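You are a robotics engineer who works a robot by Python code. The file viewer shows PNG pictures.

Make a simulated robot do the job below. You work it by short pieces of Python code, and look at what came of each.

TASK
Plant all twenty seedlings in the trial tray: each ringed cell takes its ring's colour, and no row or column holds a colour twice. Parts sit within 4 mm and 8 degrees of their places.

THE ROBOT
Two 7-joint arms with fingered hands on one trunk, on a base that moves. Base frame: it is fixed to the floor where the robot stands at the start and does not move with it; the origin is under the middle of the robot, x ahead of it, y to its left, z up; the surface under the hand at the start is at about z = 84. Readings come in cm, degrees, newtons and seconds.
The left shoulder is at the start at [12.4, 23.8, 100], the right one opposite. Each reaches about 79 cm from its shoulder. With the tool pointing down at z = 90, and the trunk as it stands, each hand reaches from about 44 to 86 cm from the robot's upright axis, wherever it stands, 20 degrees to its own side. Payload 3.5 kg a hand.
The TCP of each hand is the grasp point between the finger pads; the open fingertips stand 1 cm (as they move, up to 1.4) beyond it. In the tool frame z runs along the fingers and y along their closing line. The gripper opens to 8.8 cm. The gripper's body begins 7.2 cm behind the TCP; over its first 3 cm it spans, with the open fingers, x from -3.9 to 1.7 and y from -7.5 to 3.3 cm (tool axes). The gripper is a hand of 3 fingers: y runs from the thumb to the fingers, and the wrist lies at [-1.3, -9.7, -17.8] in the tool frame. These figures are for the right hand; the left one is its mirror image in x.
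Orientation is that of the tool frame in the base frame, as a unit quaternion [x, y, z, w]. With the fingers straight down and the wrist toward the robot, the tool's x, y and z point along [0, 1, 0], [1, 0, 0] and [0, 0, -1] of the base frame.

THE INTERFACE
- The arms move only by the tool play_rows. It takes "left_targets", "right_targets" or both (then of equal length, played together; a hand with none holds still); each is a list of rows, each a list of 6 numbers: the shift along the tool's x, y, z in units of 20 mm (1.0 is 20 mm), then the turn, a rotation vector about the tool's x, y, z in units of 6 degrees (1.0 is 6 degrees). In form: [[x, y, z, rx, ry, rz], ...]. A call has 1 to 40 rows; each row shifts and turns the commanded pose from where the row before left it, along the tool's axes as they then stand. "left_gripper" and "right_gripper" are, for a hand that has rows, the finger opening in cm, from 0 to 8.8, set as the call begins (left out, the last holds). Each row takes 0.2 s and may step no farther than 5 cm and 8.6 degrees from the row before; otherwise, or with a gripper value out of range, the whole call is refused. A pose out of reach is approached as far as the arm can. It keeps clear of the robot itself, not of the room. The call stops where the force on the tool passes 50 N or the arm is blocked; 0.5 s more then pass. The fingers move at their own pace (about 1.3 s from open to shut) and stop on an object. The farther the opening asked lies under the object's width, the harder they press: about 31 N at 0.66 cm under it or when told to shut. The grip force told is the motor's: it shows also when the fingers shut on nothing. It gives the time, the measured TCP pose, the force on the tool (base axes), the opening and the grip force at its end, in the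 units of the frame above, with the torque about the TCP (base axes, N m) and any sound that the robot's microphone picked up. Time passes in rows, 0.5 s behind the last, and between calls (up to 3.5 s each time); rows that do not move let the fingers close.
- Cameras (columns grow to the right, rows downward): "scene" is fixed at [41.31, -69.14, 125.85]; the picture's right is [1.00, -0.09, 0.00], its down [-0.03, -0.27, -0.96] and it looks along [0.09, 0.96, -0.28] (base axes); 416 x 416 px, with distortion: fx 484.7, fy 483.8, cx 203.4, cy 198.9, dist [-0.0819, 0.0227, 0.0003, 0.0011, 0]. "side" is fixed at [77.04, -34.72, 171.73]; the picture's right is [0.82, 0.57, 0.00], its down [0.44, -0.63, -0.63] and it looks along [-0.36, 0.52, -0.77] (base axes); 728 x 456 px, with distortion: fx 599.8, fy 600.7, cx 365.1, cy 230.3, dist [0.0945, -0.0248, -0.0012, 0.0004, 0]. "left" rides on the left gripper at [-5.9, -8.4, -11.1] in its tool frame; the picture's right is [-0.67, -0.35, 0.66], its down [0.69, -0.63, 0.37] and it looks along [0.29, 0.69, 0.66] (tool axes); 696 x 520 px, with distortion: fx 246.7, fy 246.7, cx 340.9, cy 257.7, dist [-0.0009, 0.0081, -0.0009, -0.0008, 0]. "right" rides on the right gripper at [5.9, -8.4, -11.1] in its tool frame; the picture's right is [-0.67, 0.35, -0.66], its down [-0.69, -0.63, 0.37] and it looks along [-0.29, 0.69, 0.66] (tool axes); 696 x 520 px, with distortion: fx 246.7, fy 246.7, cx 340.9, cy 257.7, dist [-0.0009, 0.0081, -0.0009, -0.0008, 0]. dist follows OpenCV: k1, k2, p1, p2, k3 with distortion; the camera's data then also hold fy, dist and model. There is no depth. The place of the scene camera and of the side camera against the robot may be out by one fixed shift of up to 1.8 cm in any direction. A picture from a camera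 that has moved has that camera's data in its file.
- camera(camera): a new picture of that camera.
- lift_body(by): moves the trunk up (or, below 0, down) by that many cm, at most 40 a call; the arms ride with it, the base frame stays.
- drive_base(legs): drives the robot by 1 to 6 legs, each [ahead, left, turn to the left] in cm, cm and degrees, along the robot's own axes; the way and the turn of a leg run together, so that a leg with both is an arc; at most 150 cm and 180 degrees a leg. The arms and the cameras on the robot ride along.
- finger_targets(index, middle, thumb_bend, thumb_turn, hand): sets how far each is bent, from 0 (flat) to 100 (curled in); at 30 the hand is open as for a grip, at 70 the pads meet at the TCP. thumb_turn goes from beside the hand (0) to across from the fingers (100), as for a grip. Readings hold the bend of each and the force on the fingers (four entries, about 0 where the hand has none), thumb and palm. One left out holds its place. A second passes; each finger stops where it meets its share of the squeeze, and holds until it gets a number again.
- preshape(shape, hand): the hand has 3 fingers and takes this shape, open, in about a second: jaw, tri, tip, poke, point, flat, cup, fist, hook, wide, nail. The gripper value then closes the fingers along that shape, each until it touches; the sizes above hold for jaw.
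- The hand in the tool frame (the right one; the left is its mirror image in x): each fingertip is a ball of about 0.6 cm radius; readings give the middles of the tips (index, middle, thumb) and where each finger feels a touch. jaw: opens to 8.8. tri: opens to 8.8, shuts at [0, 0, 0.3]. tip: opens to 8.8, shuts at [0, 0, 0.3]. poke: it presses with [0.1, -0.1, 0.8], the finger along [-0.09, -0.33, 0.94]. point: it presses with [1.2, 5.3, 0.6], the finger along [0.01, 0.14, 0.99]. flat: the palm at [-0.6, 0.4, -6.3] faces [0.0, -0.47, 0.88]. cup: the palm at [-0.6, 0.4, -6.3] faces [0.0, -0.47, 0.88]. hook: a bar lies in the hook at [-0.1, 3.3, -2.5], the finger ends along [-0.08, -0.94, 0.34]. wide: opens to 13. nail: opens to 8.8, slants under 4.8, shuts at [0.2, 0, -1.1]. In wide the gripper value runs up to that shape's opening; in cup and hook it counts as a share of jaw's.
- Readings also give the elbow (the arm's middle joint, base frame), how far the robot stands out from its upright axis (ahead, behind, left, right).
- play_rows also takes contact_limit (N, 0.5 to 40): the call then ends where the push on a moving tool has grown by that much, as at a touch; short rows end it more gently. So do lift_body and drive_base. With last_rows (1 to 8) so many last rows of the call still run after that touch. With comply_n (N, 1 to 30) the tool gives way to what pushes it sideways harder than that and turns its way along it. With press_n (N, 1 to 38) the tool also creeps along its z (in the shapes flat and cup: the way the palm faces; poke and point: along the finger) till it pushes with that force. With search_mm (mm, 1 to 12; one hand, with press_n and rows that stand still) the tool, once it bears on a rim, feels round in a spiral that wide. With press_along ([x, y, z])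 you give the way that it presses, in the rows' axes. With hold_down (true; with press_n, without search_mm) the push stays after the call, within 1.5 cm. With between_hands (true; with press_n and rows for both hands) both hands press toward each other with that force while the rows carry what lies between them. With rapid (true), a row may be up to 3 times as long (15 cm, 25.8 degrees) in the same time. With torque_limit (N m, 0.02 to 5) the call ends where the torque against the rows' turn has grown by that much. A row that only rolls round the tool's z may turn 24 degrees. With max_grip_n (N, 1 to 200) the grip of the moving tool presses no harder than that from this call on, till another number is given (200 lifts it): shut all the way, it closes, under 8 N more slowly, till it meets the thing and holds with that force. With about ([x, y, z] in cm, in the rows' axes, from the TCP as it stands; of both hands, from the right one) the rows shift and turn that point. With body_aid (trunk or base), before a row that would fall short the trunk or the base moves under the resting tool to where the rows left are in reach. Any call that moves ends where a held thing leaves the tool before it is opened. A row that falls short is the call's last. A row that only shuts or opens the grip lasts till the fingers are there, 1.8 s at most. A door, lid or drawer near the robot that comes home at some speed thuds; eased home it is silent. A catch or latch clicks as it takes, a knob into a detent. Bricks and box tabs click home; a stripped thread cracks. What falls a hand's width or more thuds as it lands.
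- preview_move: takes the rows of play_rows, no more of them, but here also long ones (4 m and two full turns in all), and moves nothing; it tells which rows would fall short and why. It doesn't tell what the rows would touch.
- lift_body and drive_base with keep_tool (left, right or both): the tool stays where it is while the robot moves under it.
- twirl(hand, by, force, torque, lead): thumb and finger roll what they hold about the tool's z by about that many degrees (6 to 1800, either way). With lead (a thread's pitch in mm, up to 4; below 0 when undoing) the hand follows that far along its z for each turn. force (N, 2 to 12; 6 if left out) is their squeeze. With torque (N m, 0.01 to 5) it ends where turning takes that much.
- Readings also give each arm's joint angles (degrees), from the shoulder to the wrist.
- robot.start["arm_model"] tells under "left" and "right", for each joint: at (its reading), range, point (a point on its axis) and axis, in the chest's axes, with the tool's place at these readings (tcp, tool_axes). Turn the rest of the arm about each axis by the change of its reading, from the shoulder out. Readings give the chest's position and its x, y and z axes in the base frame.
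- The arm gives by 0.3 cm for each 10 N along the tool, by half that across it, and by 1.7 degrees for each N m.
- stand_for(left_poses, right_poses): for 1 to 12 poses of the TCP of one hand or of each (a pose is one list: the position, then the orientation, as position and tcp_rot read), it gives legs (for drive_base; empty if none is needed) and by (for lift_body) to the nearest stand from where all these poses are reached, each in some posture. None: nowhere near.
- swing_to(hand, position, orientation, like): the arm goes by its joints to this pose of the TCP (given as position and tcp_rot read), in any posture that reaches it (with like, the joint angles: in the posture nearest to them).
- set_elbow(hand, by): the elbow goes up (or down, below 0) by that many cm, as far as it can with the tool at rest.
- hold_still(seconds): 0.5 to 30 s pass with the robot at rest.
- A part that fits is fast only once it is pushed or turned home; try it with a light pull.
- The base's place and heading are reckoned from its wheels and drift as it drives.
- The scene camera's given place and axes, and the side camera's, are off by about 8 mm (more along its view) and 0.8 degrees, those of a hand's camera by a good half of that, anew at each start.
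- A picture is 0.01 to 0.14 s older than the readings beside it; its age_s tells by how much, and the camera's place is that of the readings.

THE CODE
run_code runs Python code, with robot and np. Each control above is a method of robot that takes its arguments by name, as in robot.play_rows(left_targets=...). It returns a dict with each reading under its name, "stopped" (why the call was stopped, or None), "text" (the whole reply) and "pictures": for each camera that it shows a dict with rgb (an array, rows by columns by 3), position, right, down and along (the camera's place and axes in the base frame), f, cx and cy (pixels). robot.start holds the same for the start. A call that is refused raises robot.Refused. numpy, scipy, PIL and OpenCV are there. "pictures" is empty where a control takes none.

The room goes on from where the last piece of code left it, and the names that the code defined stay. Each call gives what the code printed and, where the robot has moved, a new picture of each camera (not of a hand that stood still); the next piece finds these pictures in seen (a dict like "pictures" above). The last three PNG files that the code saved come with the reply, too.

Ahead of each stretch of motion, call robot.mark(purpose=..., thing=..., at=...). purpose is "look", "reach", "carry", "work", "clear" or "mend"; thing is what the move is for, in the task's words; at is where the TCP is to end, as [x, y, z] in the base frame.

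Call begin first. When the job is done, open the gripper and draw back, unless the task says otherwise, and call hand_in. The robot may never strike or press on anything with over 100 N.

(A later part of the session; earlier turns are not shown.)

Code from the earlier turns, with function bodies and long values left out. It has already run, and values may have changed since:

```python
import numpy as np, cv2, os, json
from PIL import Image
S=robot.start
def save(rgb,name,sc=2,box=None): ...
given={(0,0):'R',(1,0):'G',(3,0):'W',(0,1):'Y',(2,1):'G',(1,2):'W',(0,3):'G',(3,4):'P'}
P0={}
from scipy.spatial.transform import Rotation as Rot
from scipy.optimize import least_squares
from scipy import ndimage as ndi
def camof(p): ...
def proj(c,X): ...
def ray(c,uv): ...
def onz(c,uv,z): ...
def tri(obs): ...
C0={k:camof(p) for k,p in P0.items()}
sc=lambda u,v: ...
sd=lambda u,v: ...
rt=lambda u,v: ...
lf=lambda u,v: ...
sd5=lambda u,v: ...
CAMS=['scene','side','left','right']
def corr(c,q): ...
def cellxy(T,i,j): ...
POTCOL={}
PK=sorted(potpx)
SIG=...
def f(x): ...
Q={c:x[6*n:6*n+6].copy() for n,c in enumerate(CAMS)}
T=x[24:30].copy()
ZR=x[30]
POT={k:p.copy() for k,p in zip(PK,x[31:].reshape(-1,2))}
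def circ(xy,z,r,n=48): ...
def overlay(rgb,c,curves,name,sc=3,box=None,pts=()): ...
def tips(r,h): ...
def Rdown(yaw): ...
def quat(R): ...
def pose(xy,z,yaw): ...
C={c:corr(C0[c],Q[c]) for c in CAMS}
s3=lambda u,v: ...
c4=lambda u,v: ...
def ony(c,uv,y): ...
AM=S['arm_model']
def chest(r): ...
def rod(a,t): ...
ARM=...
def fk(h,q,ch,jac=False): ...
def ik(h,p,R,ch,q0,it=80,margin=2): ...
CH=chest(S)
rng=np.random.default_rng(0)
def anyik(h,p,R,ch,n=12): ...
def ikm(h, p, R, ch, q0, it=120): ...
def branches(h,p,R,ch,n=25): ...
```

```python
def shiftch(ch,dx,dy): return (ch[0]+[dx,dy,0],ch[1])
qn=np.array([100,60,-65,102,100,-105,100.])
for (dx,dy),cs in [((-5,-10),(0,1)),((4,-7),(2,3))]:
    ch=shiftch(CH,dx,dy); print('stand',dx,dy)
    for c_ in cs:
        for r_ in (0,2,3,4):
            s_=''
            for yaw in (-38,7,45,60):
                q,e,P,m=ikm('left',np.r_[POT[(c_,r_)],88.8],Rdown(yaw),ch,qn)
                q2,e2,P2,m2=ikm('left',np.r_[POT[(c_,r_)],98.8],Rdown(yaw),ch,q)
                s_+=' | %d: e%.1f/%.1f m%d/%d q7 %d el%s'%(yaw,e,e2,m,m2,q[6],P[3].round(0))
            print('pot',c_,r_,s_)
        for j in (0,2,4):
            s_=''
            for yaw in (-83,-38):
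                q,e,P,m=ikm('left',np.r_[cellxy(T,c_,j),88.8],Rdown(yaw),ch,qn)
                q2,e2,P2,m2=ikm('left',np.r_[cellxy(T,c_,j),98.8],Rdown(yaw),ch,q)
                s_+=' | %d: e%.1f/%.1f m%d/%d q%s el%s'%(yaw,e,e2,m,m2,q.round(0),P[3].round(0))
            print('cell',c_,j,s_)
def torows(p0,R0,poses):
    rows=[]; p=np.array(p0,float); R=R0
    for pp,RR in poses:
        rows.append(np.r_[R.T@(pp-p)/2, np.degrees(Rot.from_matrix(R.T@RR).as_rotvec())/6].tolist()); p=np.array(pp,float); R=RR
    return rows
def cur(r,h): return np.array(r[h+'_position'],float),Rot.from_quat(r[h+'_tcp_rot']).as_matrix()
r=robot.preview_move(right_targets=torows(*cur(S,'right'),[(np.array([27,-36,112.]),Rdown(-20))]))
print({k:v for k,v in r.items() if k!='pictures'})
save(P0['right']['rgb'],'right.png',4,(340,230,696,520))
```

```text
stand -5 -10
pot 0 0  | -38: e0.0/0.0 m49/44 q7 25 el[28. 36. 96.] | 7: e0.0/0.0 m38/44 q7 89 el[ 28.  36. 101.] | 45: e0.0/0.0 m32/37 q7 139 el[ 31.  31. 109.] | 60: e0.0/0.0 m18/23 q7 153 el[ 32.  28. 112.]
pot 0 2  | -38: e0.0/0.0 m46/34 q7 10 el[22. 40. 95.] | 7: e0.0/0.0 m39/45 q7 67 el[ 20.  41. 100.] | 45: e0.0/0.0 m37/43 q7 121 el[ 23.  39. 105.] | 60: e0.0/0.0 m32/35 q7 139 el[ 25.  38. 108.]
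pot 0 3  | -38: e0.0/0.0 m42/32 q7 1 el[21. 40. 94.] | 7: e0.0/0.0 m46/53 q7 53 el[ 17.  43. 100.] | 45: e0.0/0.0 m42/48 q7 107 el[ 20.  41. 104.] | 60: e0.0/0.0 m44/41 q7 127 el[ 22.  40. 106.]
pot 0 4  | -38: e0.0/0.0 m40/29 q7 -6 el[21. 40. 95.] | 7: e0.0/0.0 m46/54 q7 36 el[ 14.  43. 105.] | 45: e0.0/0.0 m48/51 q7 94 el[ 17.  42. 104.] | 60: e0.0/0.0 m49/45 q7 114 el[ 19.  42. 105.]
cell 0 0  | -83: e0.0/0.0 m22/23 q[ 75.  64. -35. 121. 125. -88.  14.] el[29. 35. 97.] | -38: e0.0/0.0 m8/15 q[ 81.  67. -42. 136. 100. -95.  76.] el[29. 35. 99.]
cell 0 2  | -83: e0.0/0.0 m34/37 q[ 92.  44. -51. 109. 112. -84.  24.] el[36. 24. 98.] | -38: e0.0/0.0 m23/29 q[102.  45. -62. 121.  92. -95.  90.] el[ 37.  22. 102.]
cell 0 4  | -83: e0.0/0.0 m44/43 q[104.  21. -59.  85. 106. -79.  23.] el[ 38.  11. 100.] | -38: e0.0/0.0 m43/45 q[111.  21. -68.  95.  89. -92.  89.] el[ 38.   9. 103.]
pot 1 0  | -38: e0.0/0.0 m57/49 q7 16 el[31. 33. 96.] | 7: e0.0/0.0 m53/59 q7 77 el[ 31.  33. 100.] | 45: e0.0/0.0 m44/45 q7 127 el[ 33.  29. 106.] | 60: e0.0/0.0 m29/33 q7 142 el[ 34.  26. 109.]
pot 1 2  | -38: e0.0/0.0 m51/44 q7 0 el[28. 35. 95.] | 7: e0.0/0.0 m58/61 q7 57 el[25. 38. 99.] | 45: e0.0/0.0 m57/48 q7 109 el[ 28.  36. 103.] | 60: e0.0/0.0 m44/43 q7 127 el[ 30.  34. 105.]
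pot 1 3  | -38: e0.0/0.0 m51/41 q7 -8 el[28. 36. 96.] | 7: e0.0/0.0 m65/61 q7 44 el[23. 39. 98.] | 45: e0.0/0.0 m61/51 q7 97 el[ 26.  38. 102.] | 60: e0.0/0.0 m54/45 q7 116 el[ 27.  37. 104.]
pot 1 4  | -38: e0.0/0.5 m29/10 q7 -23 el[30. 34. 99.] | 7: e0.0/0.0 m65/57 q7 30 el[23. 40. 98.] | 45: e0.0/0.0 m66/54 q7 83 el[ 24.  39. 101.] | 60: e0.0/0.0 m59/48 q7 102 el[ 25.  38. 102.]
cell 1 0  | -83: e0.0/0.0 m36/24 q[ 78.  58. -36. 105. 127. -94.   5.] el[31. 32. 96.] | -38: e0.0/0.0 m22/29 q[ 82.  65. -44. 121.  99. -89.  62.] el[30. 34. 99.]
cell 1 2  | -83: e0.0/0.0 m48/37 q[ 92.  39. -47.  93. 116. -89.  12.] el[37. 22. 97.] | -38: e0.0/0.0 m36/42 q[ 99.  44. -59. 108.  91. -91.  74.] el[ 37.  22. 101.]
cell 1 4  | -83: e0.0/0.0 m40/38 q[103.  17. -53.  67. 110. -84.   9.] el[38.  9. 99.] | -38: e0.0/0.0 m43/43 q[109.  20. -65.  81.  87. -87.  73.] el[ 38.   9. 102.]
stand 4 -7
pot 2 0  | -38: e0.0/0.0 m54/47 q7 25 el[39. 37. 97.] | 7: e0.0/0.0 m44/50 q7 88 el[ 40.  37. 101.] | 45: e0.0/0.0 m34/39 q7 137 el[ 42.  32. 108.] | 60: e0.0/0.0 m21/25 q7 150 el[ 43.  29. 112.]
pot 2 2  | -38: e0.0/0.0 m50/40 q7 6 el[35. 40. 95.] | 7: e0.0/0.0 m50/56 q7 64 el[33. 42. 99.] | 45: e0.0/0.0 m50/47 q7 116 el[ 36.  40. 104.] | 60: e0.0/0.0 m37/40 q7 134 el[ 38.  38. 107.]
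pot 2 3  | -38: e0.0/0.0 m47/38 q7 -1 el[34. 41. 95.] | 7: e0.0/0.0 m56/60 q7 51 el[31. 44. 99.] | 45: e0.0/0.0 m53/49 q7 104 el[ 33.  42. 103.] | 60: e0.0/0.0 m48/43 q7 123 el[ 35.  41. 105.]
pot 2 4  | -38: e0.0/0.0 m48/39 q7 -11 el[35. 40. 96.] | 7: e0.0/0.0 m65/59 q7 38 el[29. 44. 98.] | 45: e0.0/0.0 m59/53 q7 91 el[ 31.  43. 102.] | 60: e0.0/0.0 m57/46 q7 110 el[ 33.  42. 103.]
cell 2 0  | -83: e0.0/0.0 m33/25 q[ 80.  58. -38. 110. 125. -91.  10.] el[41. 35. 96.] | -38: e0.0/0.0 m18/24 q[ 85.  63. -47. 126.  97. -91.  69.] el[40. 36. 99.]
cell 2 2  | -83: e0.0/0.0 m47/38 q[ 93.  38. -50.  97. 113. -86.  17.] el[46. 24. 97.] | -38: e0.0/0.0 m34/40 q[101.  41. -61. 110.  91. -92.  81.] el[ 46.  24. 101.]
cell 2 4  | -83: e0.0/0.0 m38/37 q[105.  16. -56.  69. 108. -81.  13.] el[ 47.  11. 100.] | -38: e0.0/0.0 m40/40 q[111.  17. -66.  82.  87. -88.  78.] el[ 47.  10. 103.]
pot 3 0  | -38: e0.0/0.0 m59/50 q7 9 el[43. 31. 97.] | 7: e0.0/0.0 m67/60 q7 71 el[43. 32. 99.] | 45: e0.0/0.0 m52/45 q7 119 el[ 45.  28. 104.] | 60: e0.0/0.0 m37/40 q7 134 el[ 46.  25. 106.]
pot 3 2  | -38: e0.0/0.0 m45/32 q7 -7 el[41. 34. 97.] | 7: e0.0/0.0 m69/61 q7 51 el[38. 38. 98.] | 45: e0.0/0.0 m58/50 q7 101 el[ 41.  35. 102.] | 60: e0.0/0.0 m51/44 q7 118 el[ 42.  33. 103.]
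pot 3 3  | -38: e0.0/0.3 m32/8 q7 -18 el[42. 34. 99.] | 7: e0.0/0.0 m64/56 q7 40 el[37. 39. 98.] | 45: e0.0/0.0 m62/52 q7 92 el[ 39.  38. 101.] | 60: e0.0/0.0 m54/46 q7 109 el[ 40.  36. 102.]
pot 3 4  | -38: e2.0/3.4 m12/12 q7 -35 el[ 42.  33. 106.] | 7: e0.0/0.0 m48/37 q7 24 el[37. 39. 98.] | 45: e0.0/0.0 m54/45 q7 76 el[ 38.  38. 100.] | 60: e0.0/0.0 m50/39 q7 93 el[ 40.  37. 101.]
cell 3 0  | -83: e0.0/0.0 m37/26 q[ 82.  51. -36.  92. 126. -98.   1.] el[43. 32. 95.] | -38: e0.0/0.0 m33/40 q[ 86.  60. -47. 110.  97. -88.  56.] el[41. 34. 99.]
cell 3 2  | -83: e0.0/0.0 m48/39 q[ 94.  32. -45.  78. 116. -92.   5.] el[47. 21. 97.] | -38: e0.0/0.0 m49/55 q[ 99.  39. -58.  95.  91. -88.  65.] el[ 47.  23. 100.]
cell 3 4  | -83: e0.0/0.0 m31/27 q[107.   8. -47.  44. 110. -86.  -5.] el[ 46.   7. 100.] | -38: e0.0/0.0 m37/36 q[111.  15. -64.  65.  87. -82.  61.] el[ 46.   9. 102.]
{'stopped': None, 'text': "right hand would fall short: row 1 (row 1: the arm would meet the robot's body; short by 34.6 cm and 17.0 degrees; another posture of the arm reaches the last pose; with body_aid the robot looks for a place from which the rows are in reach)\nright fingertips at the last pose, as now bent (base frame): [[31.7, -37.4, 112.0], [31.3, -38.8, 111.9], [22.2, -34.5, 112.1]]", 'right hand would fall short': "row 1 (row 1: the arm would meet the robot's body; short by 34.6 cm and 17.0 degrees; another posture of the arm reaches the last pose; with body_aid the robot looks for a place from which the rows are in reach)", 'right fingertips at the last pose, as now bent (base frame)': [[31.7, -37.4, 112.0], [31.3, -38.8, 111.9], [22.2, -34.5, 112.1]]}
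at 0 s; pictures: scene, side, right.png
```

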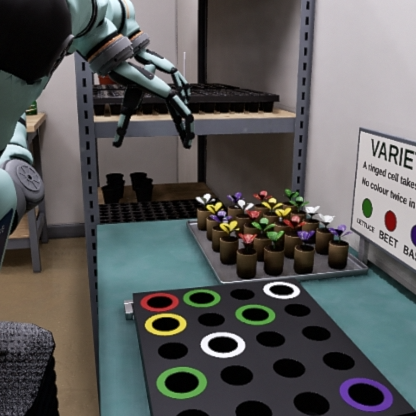

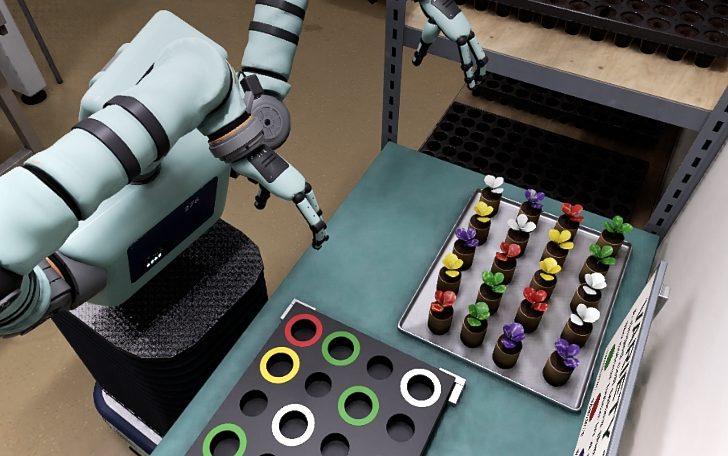

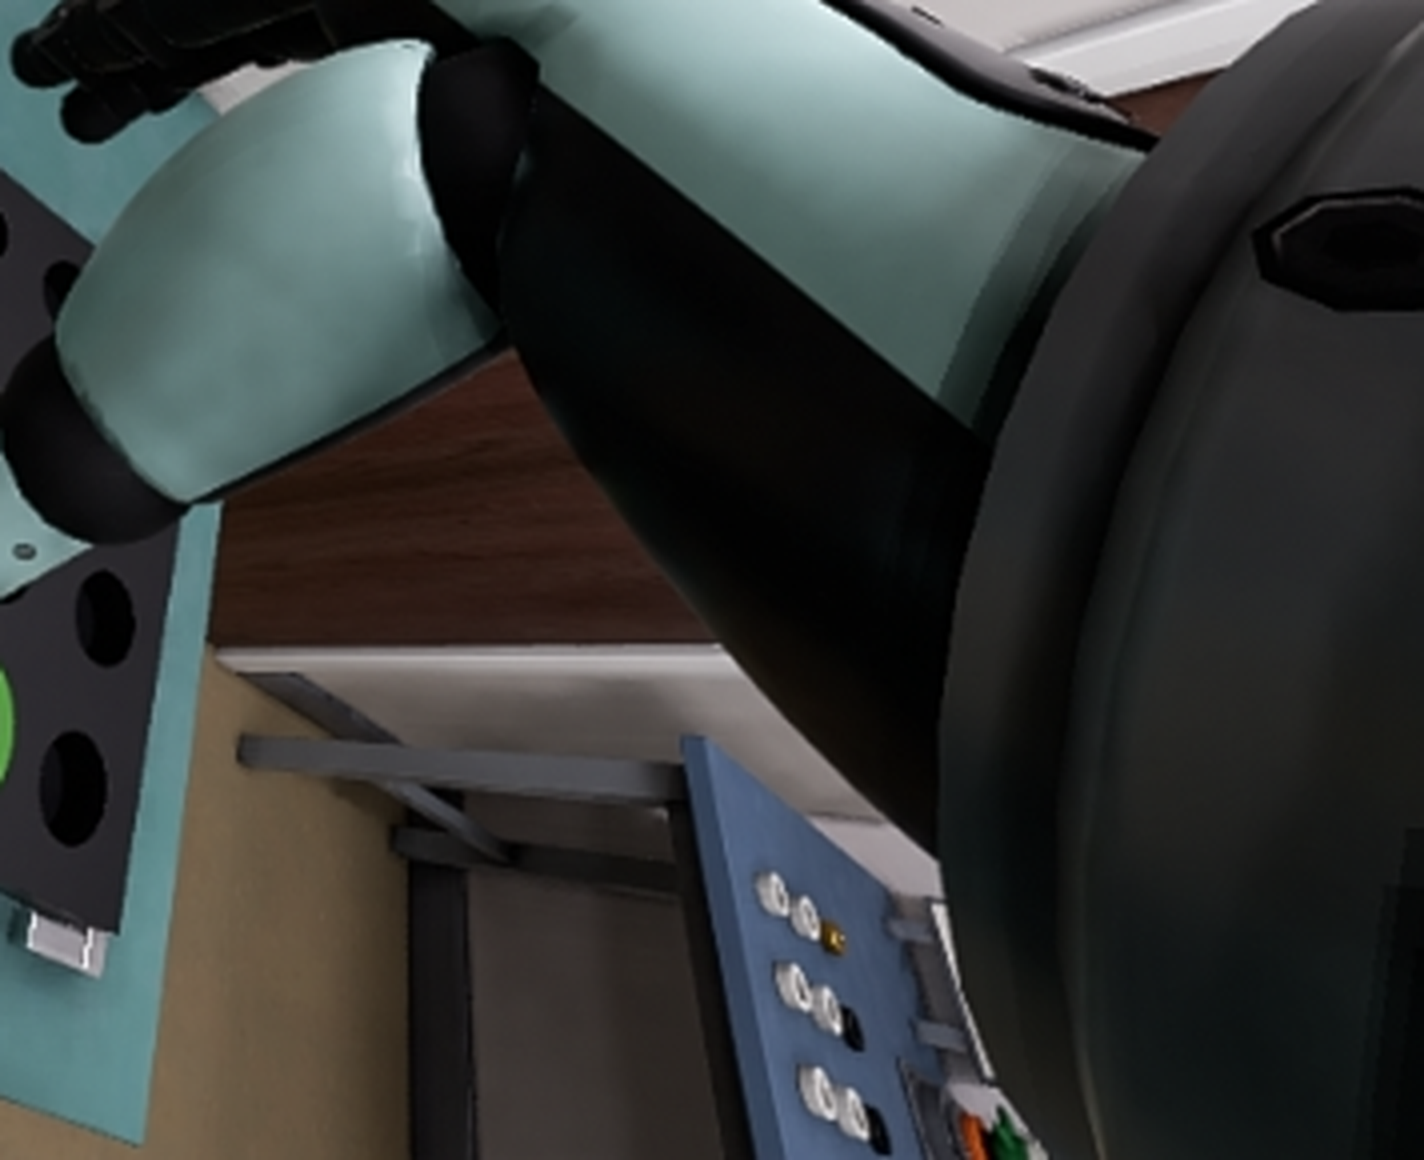

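```python
def prev(h,r,poses,**kw):
    rr=robot.preview_move(**{h+'_targets':torows(*cur(r,h),[(np.array(p,float),Rdown(y)) for p,y in poses])},**kw)
    return rr['text'].split('\n')[0]
for path in [[((42,-20,112),-20),((32,-38,110),-45)],[((44,-20,108),0),((36,-38,105),0)],[((44,-15,110),-10),((38,-34,108),-30),((28,-44,105),-60)],[((36,-40,108),-45)],[((45,-25,112),0),((30,-42,112),-30)]]:
    print(path,prev('right',S,path))
off=np.array([5,10,0.])
def P3(xy,z): return np.r_[xy,z]
path=[(P3(POT[(0,0)],100)+off,-38),(P3(POT[(0,0)],88.8)+off,-38),(P3(POT[(0,0)],99)+off,-38),(P3(POT[(0,4)],99)+off,48),(P3(POT[(0,4)],88.8)+off,48),(P3(POT[(0,4)],99)+off,48),(P3(POT[(1,4)],99)+off,48),(P3(POT[(1,4)],88.8)+off,48)]
print(prev('left',S,path))
```

```text
[((42, -20, 112), -20), ((32, -38, 110), -45)] right hand would fall short: row 2 (row 2: joint 1, 6 at its end (1 is at the shoulder); short by 7.5 cm and 9.0 degrees; another posture of the arm reaches the last pose; with body_aid the robot looks for a place from which the rows are in reach)
[((44, -20, 108), 0), ((36, -38, 105), 0)] right hand would fall short: row 2 (row 2: joint 7 at its end (1 is at the shoulder); short by 3.6 cm and 0.0 degrees; another posture of the arm reaches the last pose; with body_aid the robot looks for a place from which the rows are in reach)
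[((44, -15, 110), -10), ((38, -34, 108), -30), ((28, -44, 105), -60)] every row is in reach
[((36, -40, 108), -45)] every row is in reach
[((45, -25, 112), 0), ((30, -42, 112), -30)] right hand would fall short: row 2 (row 2: joint 7 at its end (1 is at the shoulder); short by 12.2 cm and 16.0 degrees; another posture of the arm reaches the last pose; with body_aid the robot looks for a place from which the rows are in reach)
every row is in reach
at 0 s; pictures: scene, side
```

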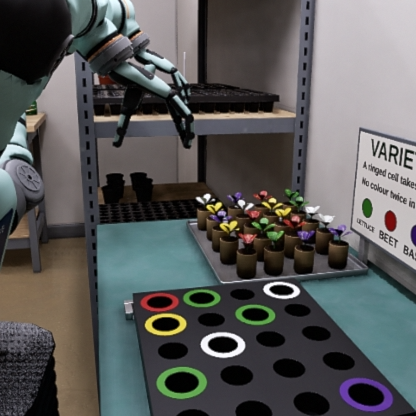

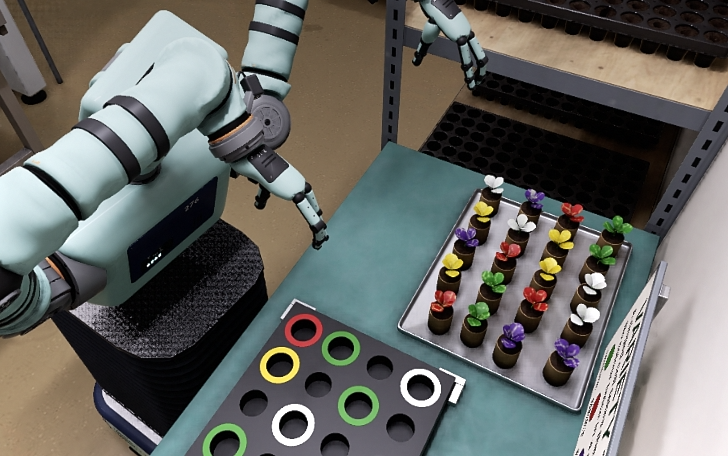

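```python
def samp(img,uv):
    return np.stack([ndi.map_coordinates(img[...,k],[uv[...,1],uv[...,0]],order=1,mode='nearest') for k in range(3)],-1)
def hue_ok(col,ch):
    r,g,b=col[...,0],col[...,1],col[...,2]
    return {'R':(r>1.6*g)&(r>1.5*b)&(r>70),'G':(g>1.25*r)&(g>1.3*b)&(g>60),'Y':(r>1.5*b)&(g>1.4*b)&(g>100),'W':(col.min(-1)>150),'P':(b>1.5*g)&(r>1.15*g)&(b>70)}[ch]
def isbrown(col):
    r,g,b=col[...,0],col[...,1],col[...,2]
    return ((r>=g*1.03)&(r<g*1.9+6)&(g>=b*1.1)&(r<175))|(col.max(-1)<30)
def search(img,uv,n,rad,kind,ch=None):
    # n: outward normal. returns offset along n and validity
    ts=np.arange(-rad-2.5,rad+2.51,.25); G=uv[:,None,:]+ts[None,:,None]*n[:,None,:]
    H,W=img.shape[:2]; ins=(G[...,0].min(1)>1)&(G[...,0].max(1)<W-2)&(G[...,1].min(1)>1)&(G[...,1].max(1)<H-2)
    col=samp(img,G); 
    I={'ring_out':col.max(-1),'ring_in':col.max(-1),'hole':col.mean(-1),'rim':col[...,0],'sil':col[...,2]}[kind]
    if kind=='rim': resp=-ndi.gaussian_filter1d(I,3,axis=1,order=2)*16
    else: resp=ndi.gaussian_filter1d(I,2.5,axis=1,order=1)*4*(-1 if kind=='ring_out' else 1)
    m=np.abs(ts)<=rad; rr=np.where(m[None],resp,-1e9); k=rr.argmax(1); idx=np.arange(len(uv))
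    a,b,c=resp[idx,k-1],resp[idx,k],resp[idx,k+1]; off=ts[k]+.25*np.clip(.5*(a-c)/(a-2*b+c-1e-9),-1,1)
    ok=ins&(b>=a)&(b>=c)&(np.abs(ts[k])<rad)
    ci=col[idx,k-8]; co=col[idx,k+8]; cm=col[idx,k]
    grey=lambda c:(c.max(-1)-c.min(-1)<18)&(c.max(-1)<100)&(c.max(-1)>25)
    if kind=='ring_out': ok&=hue_ok(ci,ch)&grey(co)&(b>15)
    if kind=='ring_in': ok&=hue_ok(co,ch)&(ci.max(-1)<70)&(b>15)
    if kind=='hole': ok&=grey(co)&(ci.max(-1)<22)&(b>7)
    if kind=='rim': ok&=(b>7)&(cm[:,0]>cm[:,1]*1.08)&(cm[:,0]<cm[:,1]*1.6)&(cm[:,1]>cm[:,2]*1.12)&(cm[:,1]<cm[:,2]*2.2)&(np.minimum(ci[:,0],co[:,0])<60)&(np.maximum(ci[:,1],co[:,1])<120)&(np.maximum(ci[:,2],co[:,2])<80)
    if kind=='sil': ok&=isbrown(ci)&(co[:,2]>65)&(co[:,2]>.85*co[:,0])&(co[:,1]>.8*co[:,2])&(co.max(-1)<215)&(b>12)
    return off,ok
def normals(c,X,Xt,Xo):
    uv=proj(c,X); t=proj(c,X+.01*Xt)-uv; n=np.stack([t[:,1],-t[:,0]],1); n/=np.linalg.norm(n,axis=1)[:,None]
    s=np.sign(((proj(c,X+.01*Xo)-uv)*n).sum(1)); return uv,n*s[:,None]
def ring_feats(img,c,xy,z,G,ch,rad,N=40):
    a=np.linspace(0,2*np.pi,N,endpoint=False); e=np.stack([np.cos(a),np.sin(a),0*a],1); t=np.stack([-np.sin(a),np.cos(a),0*a],1); out=[]
    if ((np.r_[xy,z]-c['t'])@c['R'])[2]<5: return out
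    for kind,r_ in ([('ring_out',G['rr']),('ring_in',G['ri'])] if ch else [('hole',G['rh'])]):
        uv,n=normals(c,np.r_[xy,z]+r_*e,t,e); off,ok=search(img,uv,n,rad,kind,ch)
        if ok.sum()>=5: out.append((kind,e[ok],(uv+off[:,None]*n)[ok],n[ok]))
    return out
def pot_feats(img,c,top,G,rad,N=40,zmin=None,Rp=np.eye(3)):
    # returns (kind, e (unit radial), s (0 top..1 bottom), uv, n), e in the pot's axes
    out=[]; top=np.array(top)
    if ((top-c['t'])@c['R'])[2]<4: return out
    v=Rp.T@(c['t']-top); a0=np.arctan2(v[1],v[0])
    def E(a): return np.stack([np.cos(a),np.sin(a),0*a],1),np.stack([-np.sin(a),np.cos(a),0*a],1)
    e,t=E(a0+np.linspace(-np.pi,np.pi,N,endpoint=False))
    uv,n=normals(c,top+G['rrim']*e@Rp.T,t@Rp.T,e@Rp.T); off,ok=search(img,uv,n,rad,'rim')
    if ok.sum()>=4: out.append(('rim',e[ok],np.zeros(ok.sum()),(uv+off[:,None]*n)[ok],n[ok]))
    da=np.arccos(min(1,G['rt']/np.hypot(v[0],v[1]))); ss=np.linspace(.1,.85,7)
    e1,_=E(np.r_[np.full(7,a0+da),np.full(7,a0-da)]); s1=np.r_[ss,ss]; t1=np.tile([0,0,1.],(14,1))
    e2,t2=E(a0+np.linspace(-da*.85,da*.85,12)); e=np.r_[e1,e2]; s=np.r_[s1,np.ones(12)]; t=np.r_[t1,t2]
    X=top+(e*(G['rt']+(G['rb']-G['rt'])*s)[:,None]-np.outer(s*G['h'],[0,0,1]))@Rp.T
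    uv,n=normals(c,X,t@Rp.T,e@Rp.T); off,ok=search(img,uv,n,rad,'sil')
    if zmin is not None: ok&=X[:,2]>zmin
    if ok.sum()>=3: out.append(('sil',e[ok],s[ok],(uv+off[:,None]*n)[ok],n[ok]))
    return out
G=dict(rr=2.8,ri=1.9,rh=1.9,rrim=1.7,rt=1.78,rb=1.72,h=4.5)
GK=list(G)
VIEWS=[dict(cam=c,c0=C0[c],img=P0[c]['rgb'].astype(float),stand=0,pots=list(PK),cells=[(i,j) for i in range(4) for j in range(5)]) for c in CAMS]
REG={0:np.zeros(6)}
def viewcam(v,Q,REG):
    c=corr(v['c0'],Q[v['cam']])
    if v['cam'] in ('left','right') and v['stand']:
        g=REG[v['stand']]; Rg=Rot.from_rotvec(np.radians(g[3:])).as_matrix(); o=np.array([55,10,88.])
        c['t']=Rg@(c['t']-o)+o+g[:3]; c['R']=Rg@c['R']
    return c
def collect(rad):
    F=[]
    for vi,v in enumerate(VIEWS):
        c=viewcam(v,Q,REG)
        for k in v['cells']:
            for kind,e,uv,n in ring_feats(v['img'],c,cellxy(T,*k),T[5],G,given.get(k),rad): F.append((vi,'c',k,kind,e,None,uv,n))
        for k in v['pots']:
            for kind,e,s,uv,n in pot_feats(v['img'],c,np.r_[POT[k],ZR],G,rad): F.append((vi,'p',k,kind,e,s,uv,n))
    return F
def BA(rad=2,verbose=True):
    global Q,T,ZR,POT,G,REG,FE
    F=collect(rad); FE=F; st=[s for s in REG if s]
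    def unpack(x):
        return ({c:x[6*n:6*n+6] for n,c in enumerate(CAMS)},x[24:30],x[30],dict(zip(GK,x[31:38])),x[38:78].reshape(-1,2),x[78:90].reshape(4,3),{**{0:np.zeros(6)},**{s:x[90+6*n:96+6*n] for n,s in enumerate(st)}})
    D=[]
    for vi,v in enumerate(VIEWS):
        f_=[f for f in F if f[0]==vi]
        if not f_: continue
        cat=lambda fn:np.concatenate([fn(f) for f in f_])
        D.append(dict(v=v,e=cat(lambda f:f[4]),uv=cat(lambda f:f[6]),n=cat(lambda f:f[7]),s=cat(lambda f:f[5] if f[5] is not None else np.zeros(len(f[4]))),
            kind=cat(lambda f:np.full(len(f[4]),['ring_out','ring_in','hole','rim','sil'].index(f[3]))),i=cat(lambda f:np.full(len(f[4]),f[2][0])),j=cat(lambda f:np.full(len(f[4]),f[2][1]))))
    POTprior=np.array([POT[k] for k in PK])
    def res(x,split=False):
        Q_,T_,Z_,G_,PP,B,RG=unpack(x); out=[]
        a=np.radians(T_[2]); ex=np.array([np.cos(a),np.sin(a)]); ey=np.array([np.sin(a),-np.cos(a)])
        for d in D:
            c=viewcam(d['v'],Q_,RG); k=d['kind']; isc=k<3
            xy=np.where(isc[:,None],T_[:2]+np.outer(d['i']*T_[3],ex)+np.outer(d['j']*T_[4],ey),PP[d['i']*5+d['j']])
            z=np.where(isc,T_[5],Z_-d['s']*G_['h'])
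            r_=np.where(k==4,G_['rt']+(G_['rb']-G_['rt'])*d['s'],np.array([G_['rr'],G_['ri'],G_['rh'],G_['rrim'],0])[k])
            X=np.c_[xy,z]+d['e']*r_[:,None]; b=B[CAMS.index(d['v']['cam'])]
            out.append((((proj(c,X)-d['uv'])*d['n']).sum(1)+np.array([b[0],-b[0],b[1],0,b[2]])[k])/np.array([.25,.25,.4,.4,.5])[k])
        if split: return out
        r=np.concatenate(out); r=np.sign(r)*np.sqrt(np.log1p(r*r))*.6
        pri=[Q_[c]/SIG[c] for c in CAMS]+[B.ravel()/.15,(PP-POTprior).ravel()/1.0]+[RG[s]/[2,2,.1,.1,.1,2] for s in st]
        return np.concatenate([r]+pri+[EXTRA(Q_,T_,Z_,G_,PP,RG)])
    x0=np.r_[np.concatenate([Q[c] for c in CAMS]),T,ZR,[G[k] for k in GK],POTprior.ravel(),np.zeros(12),np.concatenate([REG[s] for s in st]) if st else []]
    s=least_squares(res,x0,max_nfev=25,x_scale='jac'); Q_,T_,Z_,G_,PP,B,RG=unpack(s.x)
    Q={c:q.copy() for c,q in Q_.items()}; T=T_.copy(); ZR=Z_; G=G_; POT={k:p.copy() for k,p in zip(PK,PP)}; REG=RG
    sd_=np.sqrt(np.diag(np.linalg.inv(s.jac.T@s.jac)))
    if verbose:
        for c in CAMS: print(c,Q[c])
        print('T',T,'sd',sd_[24:30],'ZR %.2f'%ZR,{k:round(float(v),2) for k,v in G.items()},'bias',B.ravel()); print('REG',REG)
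        print([(d['v']['cam'],len(r),round(float(np.median(np.abs(r))),2)) for d,r in zip(D,res(s.x,True))])
EXTRA=lambda *a:np.zeros(0)
BA(2.5,False); BA(1.5)
for k in PK: print(k,POTCOL[k],POT[k])
def showfe(vi,name,sc,box):
    v=VIEWS[vi]; im=overlay(v['img'].astype(np.uint8),viewcam(v,Q,REG),[],None,sc,box)
    for f in FE:
        if f[0]==vi:
            for u in (f[6]-box[:2]+.5)*sc-.5: cv2.circle(im,(int(round(u[0])),int(round(u[1]))),1,(0,255,255) if f[3]!='sil' else (255,0,255),-1)
    Image.fromarray(im).save(name)
showfe(1,'side.png',4,(300,165,650,440))
```

```text
scene [-0.26  0.99  1.24 -0.22  0.05 -0.34]
side [ 0.29 -0.29  1.04  0.42  0.12 -0.1 ]
left [-0.29  0.07 -0.23 -0.12 -0.27  0.15]
right [ 0.13  0.23  0.43  0.06 -0.02  0.3 ]
T [40.87  0.67  6.89  6.79  6.78 87.69] sd [0.16 0.18 0.16 0.04 0.04 0.29] ZR 89.70 {'rr': 2.97, 'ri': 2.04, 'rh': 1.99, 'rrim': 1.84, 'rt': 1.9, 'rb': 1.83, 'h': 4.62} bias [ 0.25 -0.11  0.13  0.09 -0.03  0.03  0.27 -0.06 -0.12  0.13 -0.04  0.08]
REG {0: array([0., 0., 0., 0., 0., 0.])}
[('scene', 1481, 0.35), ('side', 1102, 0.29), ('left', 812, 0.33), ('right', 1373, 0.28)]
(0, 0) R [57.41 15.2 ]
(0, 1) Y [55.05 22.05]
(0, 2) P [54.14 28.62]
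(0, 3) Y [53.64 35.16]
(0, 4) W [52.14 42.31]
(1, 0) G [62.9  16.25]
(1, 1) G [62.06 22.97]
(1, 2) R [61.25 29.68]
(1, 3) W [60.42 36.41]
(1, 4) P [59.63 43.13]
(2, 0) P [68.77 15.97]
(2, 1) R [68.8  23.79]
(2, 2) Y [68.09 30.35]
(2, 3) Y [67.15 37.23]
(2, 4) R [66.35 43.94]
(3, 0) P [76.33 17.88]
(3, 1) W [76.06 25.27]
(3, 2) W [74.98 31.75]
(3, 3) G [73.88 38.04]
(3, 4) G [73.72 45.22]
at 0 s; pictures: side.png
```

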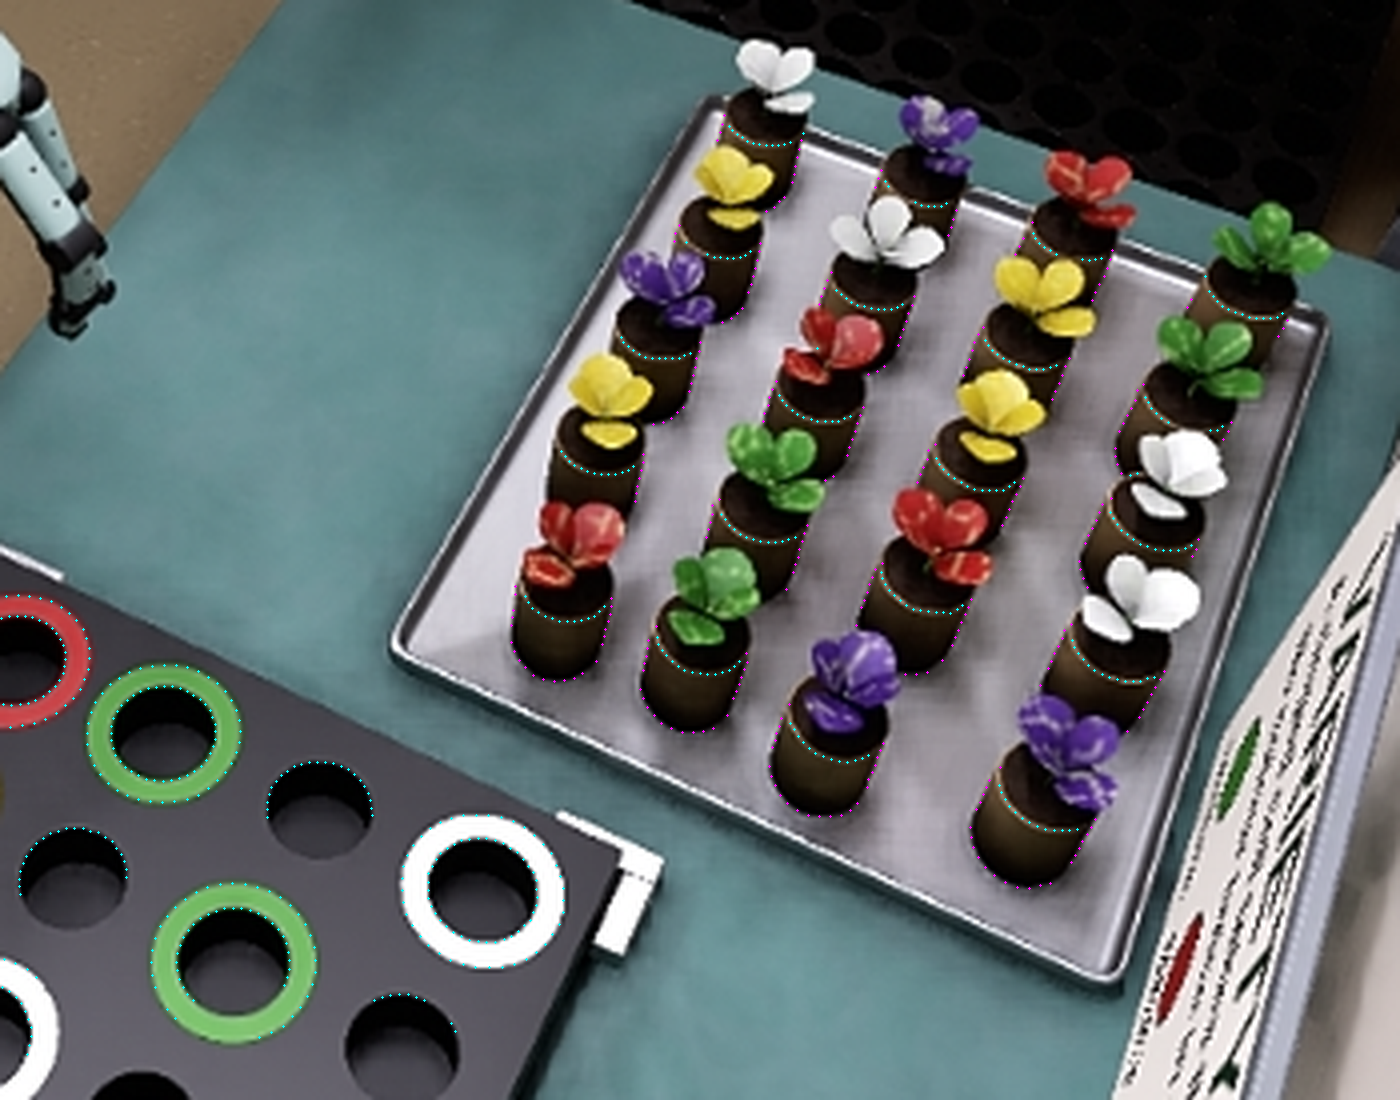

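```python
C={v['cam']:viewcam(v,Q,REG) for v in VIEWS}
def bright(rgb,g=.5): return (255*(rgb/255.)**g).astype(np.uint8)
cu=[circ(cellxy(T,i,j),T[5]-2.2,2.0,40) for i in range(4) for j in range(5)]
a=overlay(bright(P0['side']['rgb']),C['side'],cu,None,7,(270,305,450,445))
Image.fromarray(a).save('a.png')
overlay(bright(P0['right']['rgb']),C['right'],cu,'b.png',8,(170,260,320,410))
cu=[circ(POT[k],ZR+z,2.4,40) for k in [(0,0),(1,0),(2,0),(3,0),(0,1)] for z in (3.5,)]
overlay(P0['scene']['rgb'],C['scene'],cu,'c.png',9,(205,205,365,290))
print('sign top corner',tri([(C['side'],s3(1420,787)),(C['scene'],c4(1040,192)),(C['right'],np.array(rt(989,12)))]))
print('sign low corner',tri([(C['scene'],c4(1003,597)),(C['right'],np.array(rt(797,343))),(C['left'],np.array(lf(322,390)))]))
print('green dot',tri([(C['scene'],c4(1069,512)),(C['right'],np.array(rt(909,338))),(C['left'],np.array(lf(334,210))),(C['side'],s3(1258,1072))]))
print('red dot',tri([(C['scene'],c4(1162,563)),(C['right'],np.array(rt(997,433))),(C['left'],np.array(lf(448,59))),(C['side'],s3(1214,1222))]))
```

```text
sign top corner (array([ 80.82,  23.17, 111.88]), [array([-0.6, -0.3]), array([ 0.5, -0.1]), array([-0.3, -0. ])])
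sign low corner (array([80.65, 23.01, 90.67]), [array([-0.2,  0.3]), array([-0.3, -0.1]), array([-0.2, -0.5])])
green dot (array([81.19, 17.48, 97.08]), [array([-0.2,  0.1]), array([0.2, 0.4]), array([-0.1, -0. ]), array([ 0.4, -0.3])])
red dot (array([82.16,  9.56, 97.1 ]), [array([-0.1,  0.1]), array([0.3, 0.2]), array([-0.2,  0.2]), array([ 0.1, -0.3])])
at 0 s; pictures: a.png, b.png, c.png
```

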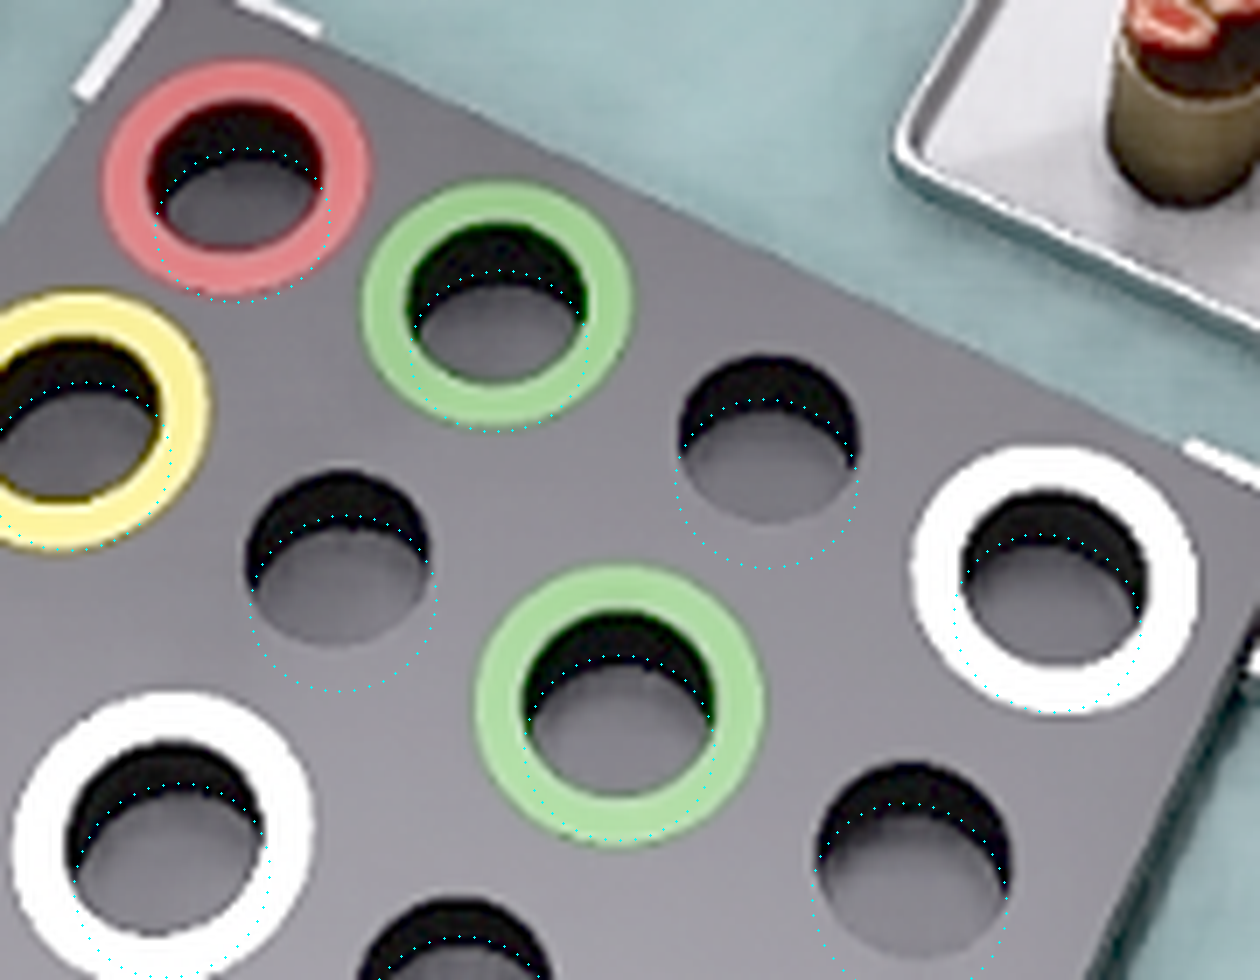

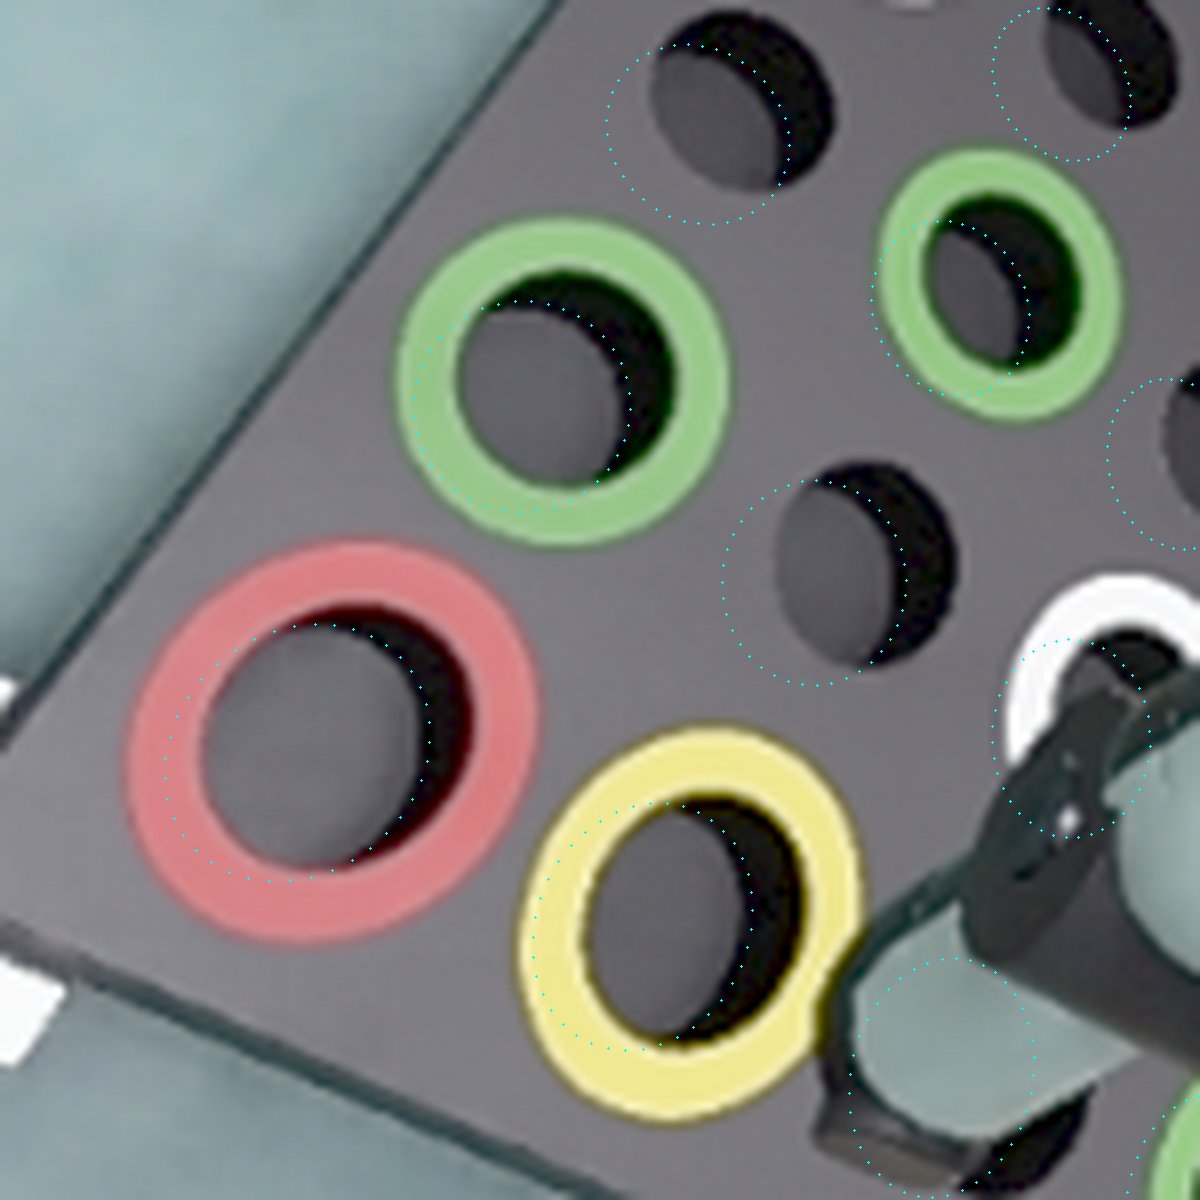

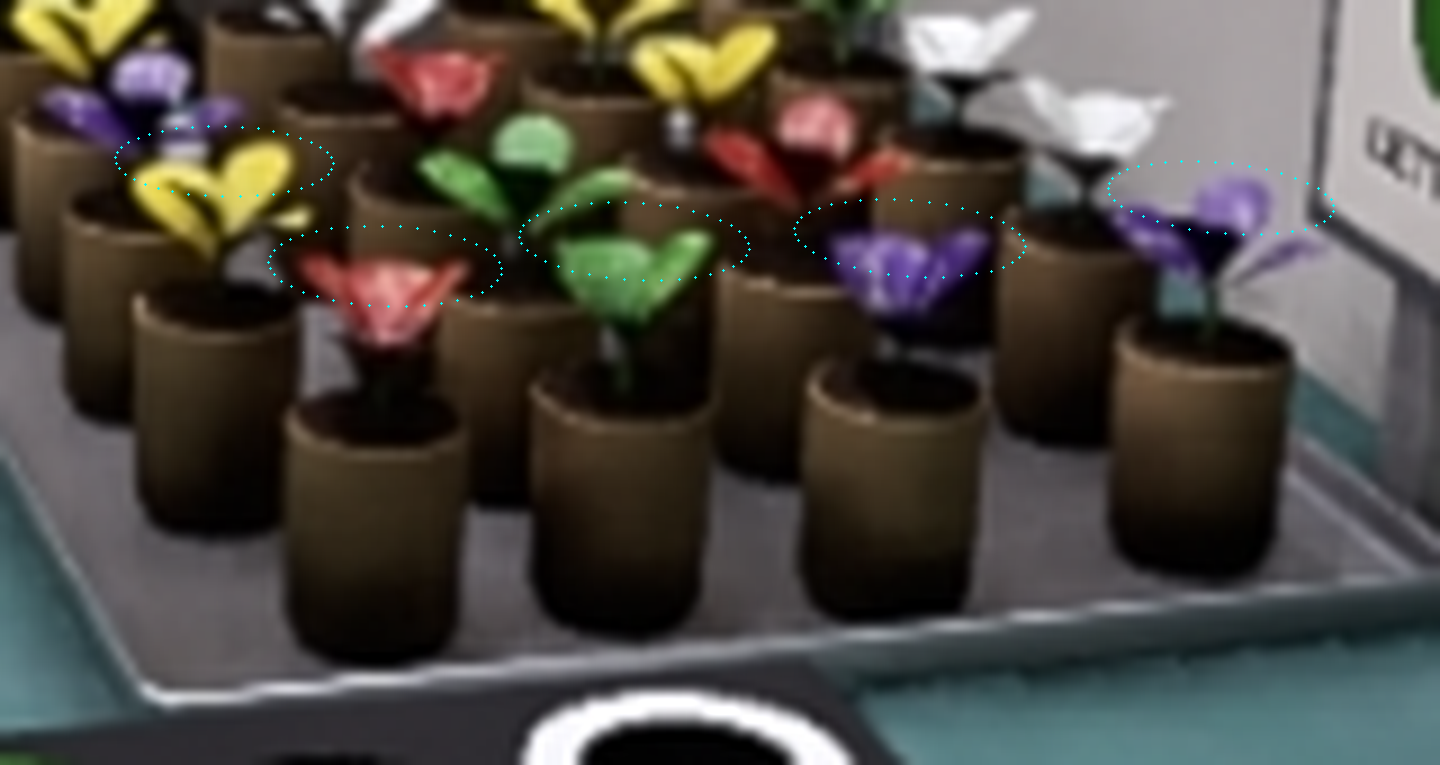

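```python
LOG=[]
def brief(r,h='left'):
    p,R=cur(r,h); yaw=np.degrees(np.arctan2(R[1,1],R[0,1])); tilt=np.degrees(np.arccos(min(1,-R[2,2])))
    print('t %.1f stop=%s | %s p %s yaw %.1f tilt %.1f F %s w %.2f gf %.1f el %s q %s'%(r['clock'],r['stopped'],h,p,yaw,tilt,r[h+'_force'],r[h+'_gripper_width'],r[h+'_grasp_force'],np.round(r[h+'_elbow']),np.round(r[h+'_joint angles'])))
    LOG.append({k:v for k,v in r.items() if k!='pictures'})
robot.mark(purpose='reach',thing='red seedling',at=[57.4,15.2,89.2])
r=robot.drive_base(legs=[[-6,-10,0]]); print(r['text']); LAST=r
```

```text
clock: 1.8
left_position: [36.43, 26.64, 115.26]
left_tcp_rot: [0.706, 0.708, -0.001, 0.0]
left_force: [-0.1, -0.9, -0.2]
left_wrist_torque: [-0.01, 0.03, 0.01]
left_gripper_width: 8.77
left_grasp_force: 0.2
left_shape: jaw
left_bend: [30.0, 30.0, 30.0, 97.0]
left_finger forces: [0.0, 0.0, 0.0, 0.0, 0.0, 0.0]
left_fingertips: [[-0.49, 4.91, 0.23], [1.01, 5.02, 0.31], [-0.02, -4.95, 0.1]]
left_joint angles: [55.9, 140.8, -7.8, 102.3, 157.9, -88.9, 44.3]
left_elbow: [1.19, 34.31, 121.02]
right_position: [34.57, -8.63, 112.7]
right_tcp_rot: [0.706, 0.708, -0.002, -0.001]
right_force: [0.6, 0.5, 0.3]
right_wrist_torque: [0.0, -0.02, -0.01]
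right_gripper_width: 8.74
right_grasp_force: 0.1
right_shape: jaw
right_bend: [30.0, 30.0, 30.0, 97.0]
right_finger forces: [0.0, 0.0, 0.0, 0.0, 0.0, 0.0]
right_fingertips: [[0.51, 4.92, 0.2], [-0.9, 5.04, 0.29], [0.01, -5.05, 0.11]]
right_joint angles: [160.6, 49.7, -81.3, 105.3, -109.5, 113.6, -127.5]
right_elbow: [23.63, -38.63, 127.09]
trunk travel left (down, up): [-10.0, 35.5]
robot x, y, heading: [-6.03, -10.11, 0.0]
stands out: [48.9, 26.4, 52.1, 33.4]
chest position: [1.01, -10.03, 100.92]
chest axes: [[0.9451, 0.0004, -0.3269], [-0.0009, 1.0, -0.0014], [0.3269, 0.0016, 0.9451]]
at 2 s; pictures: scene, right, left, side
```

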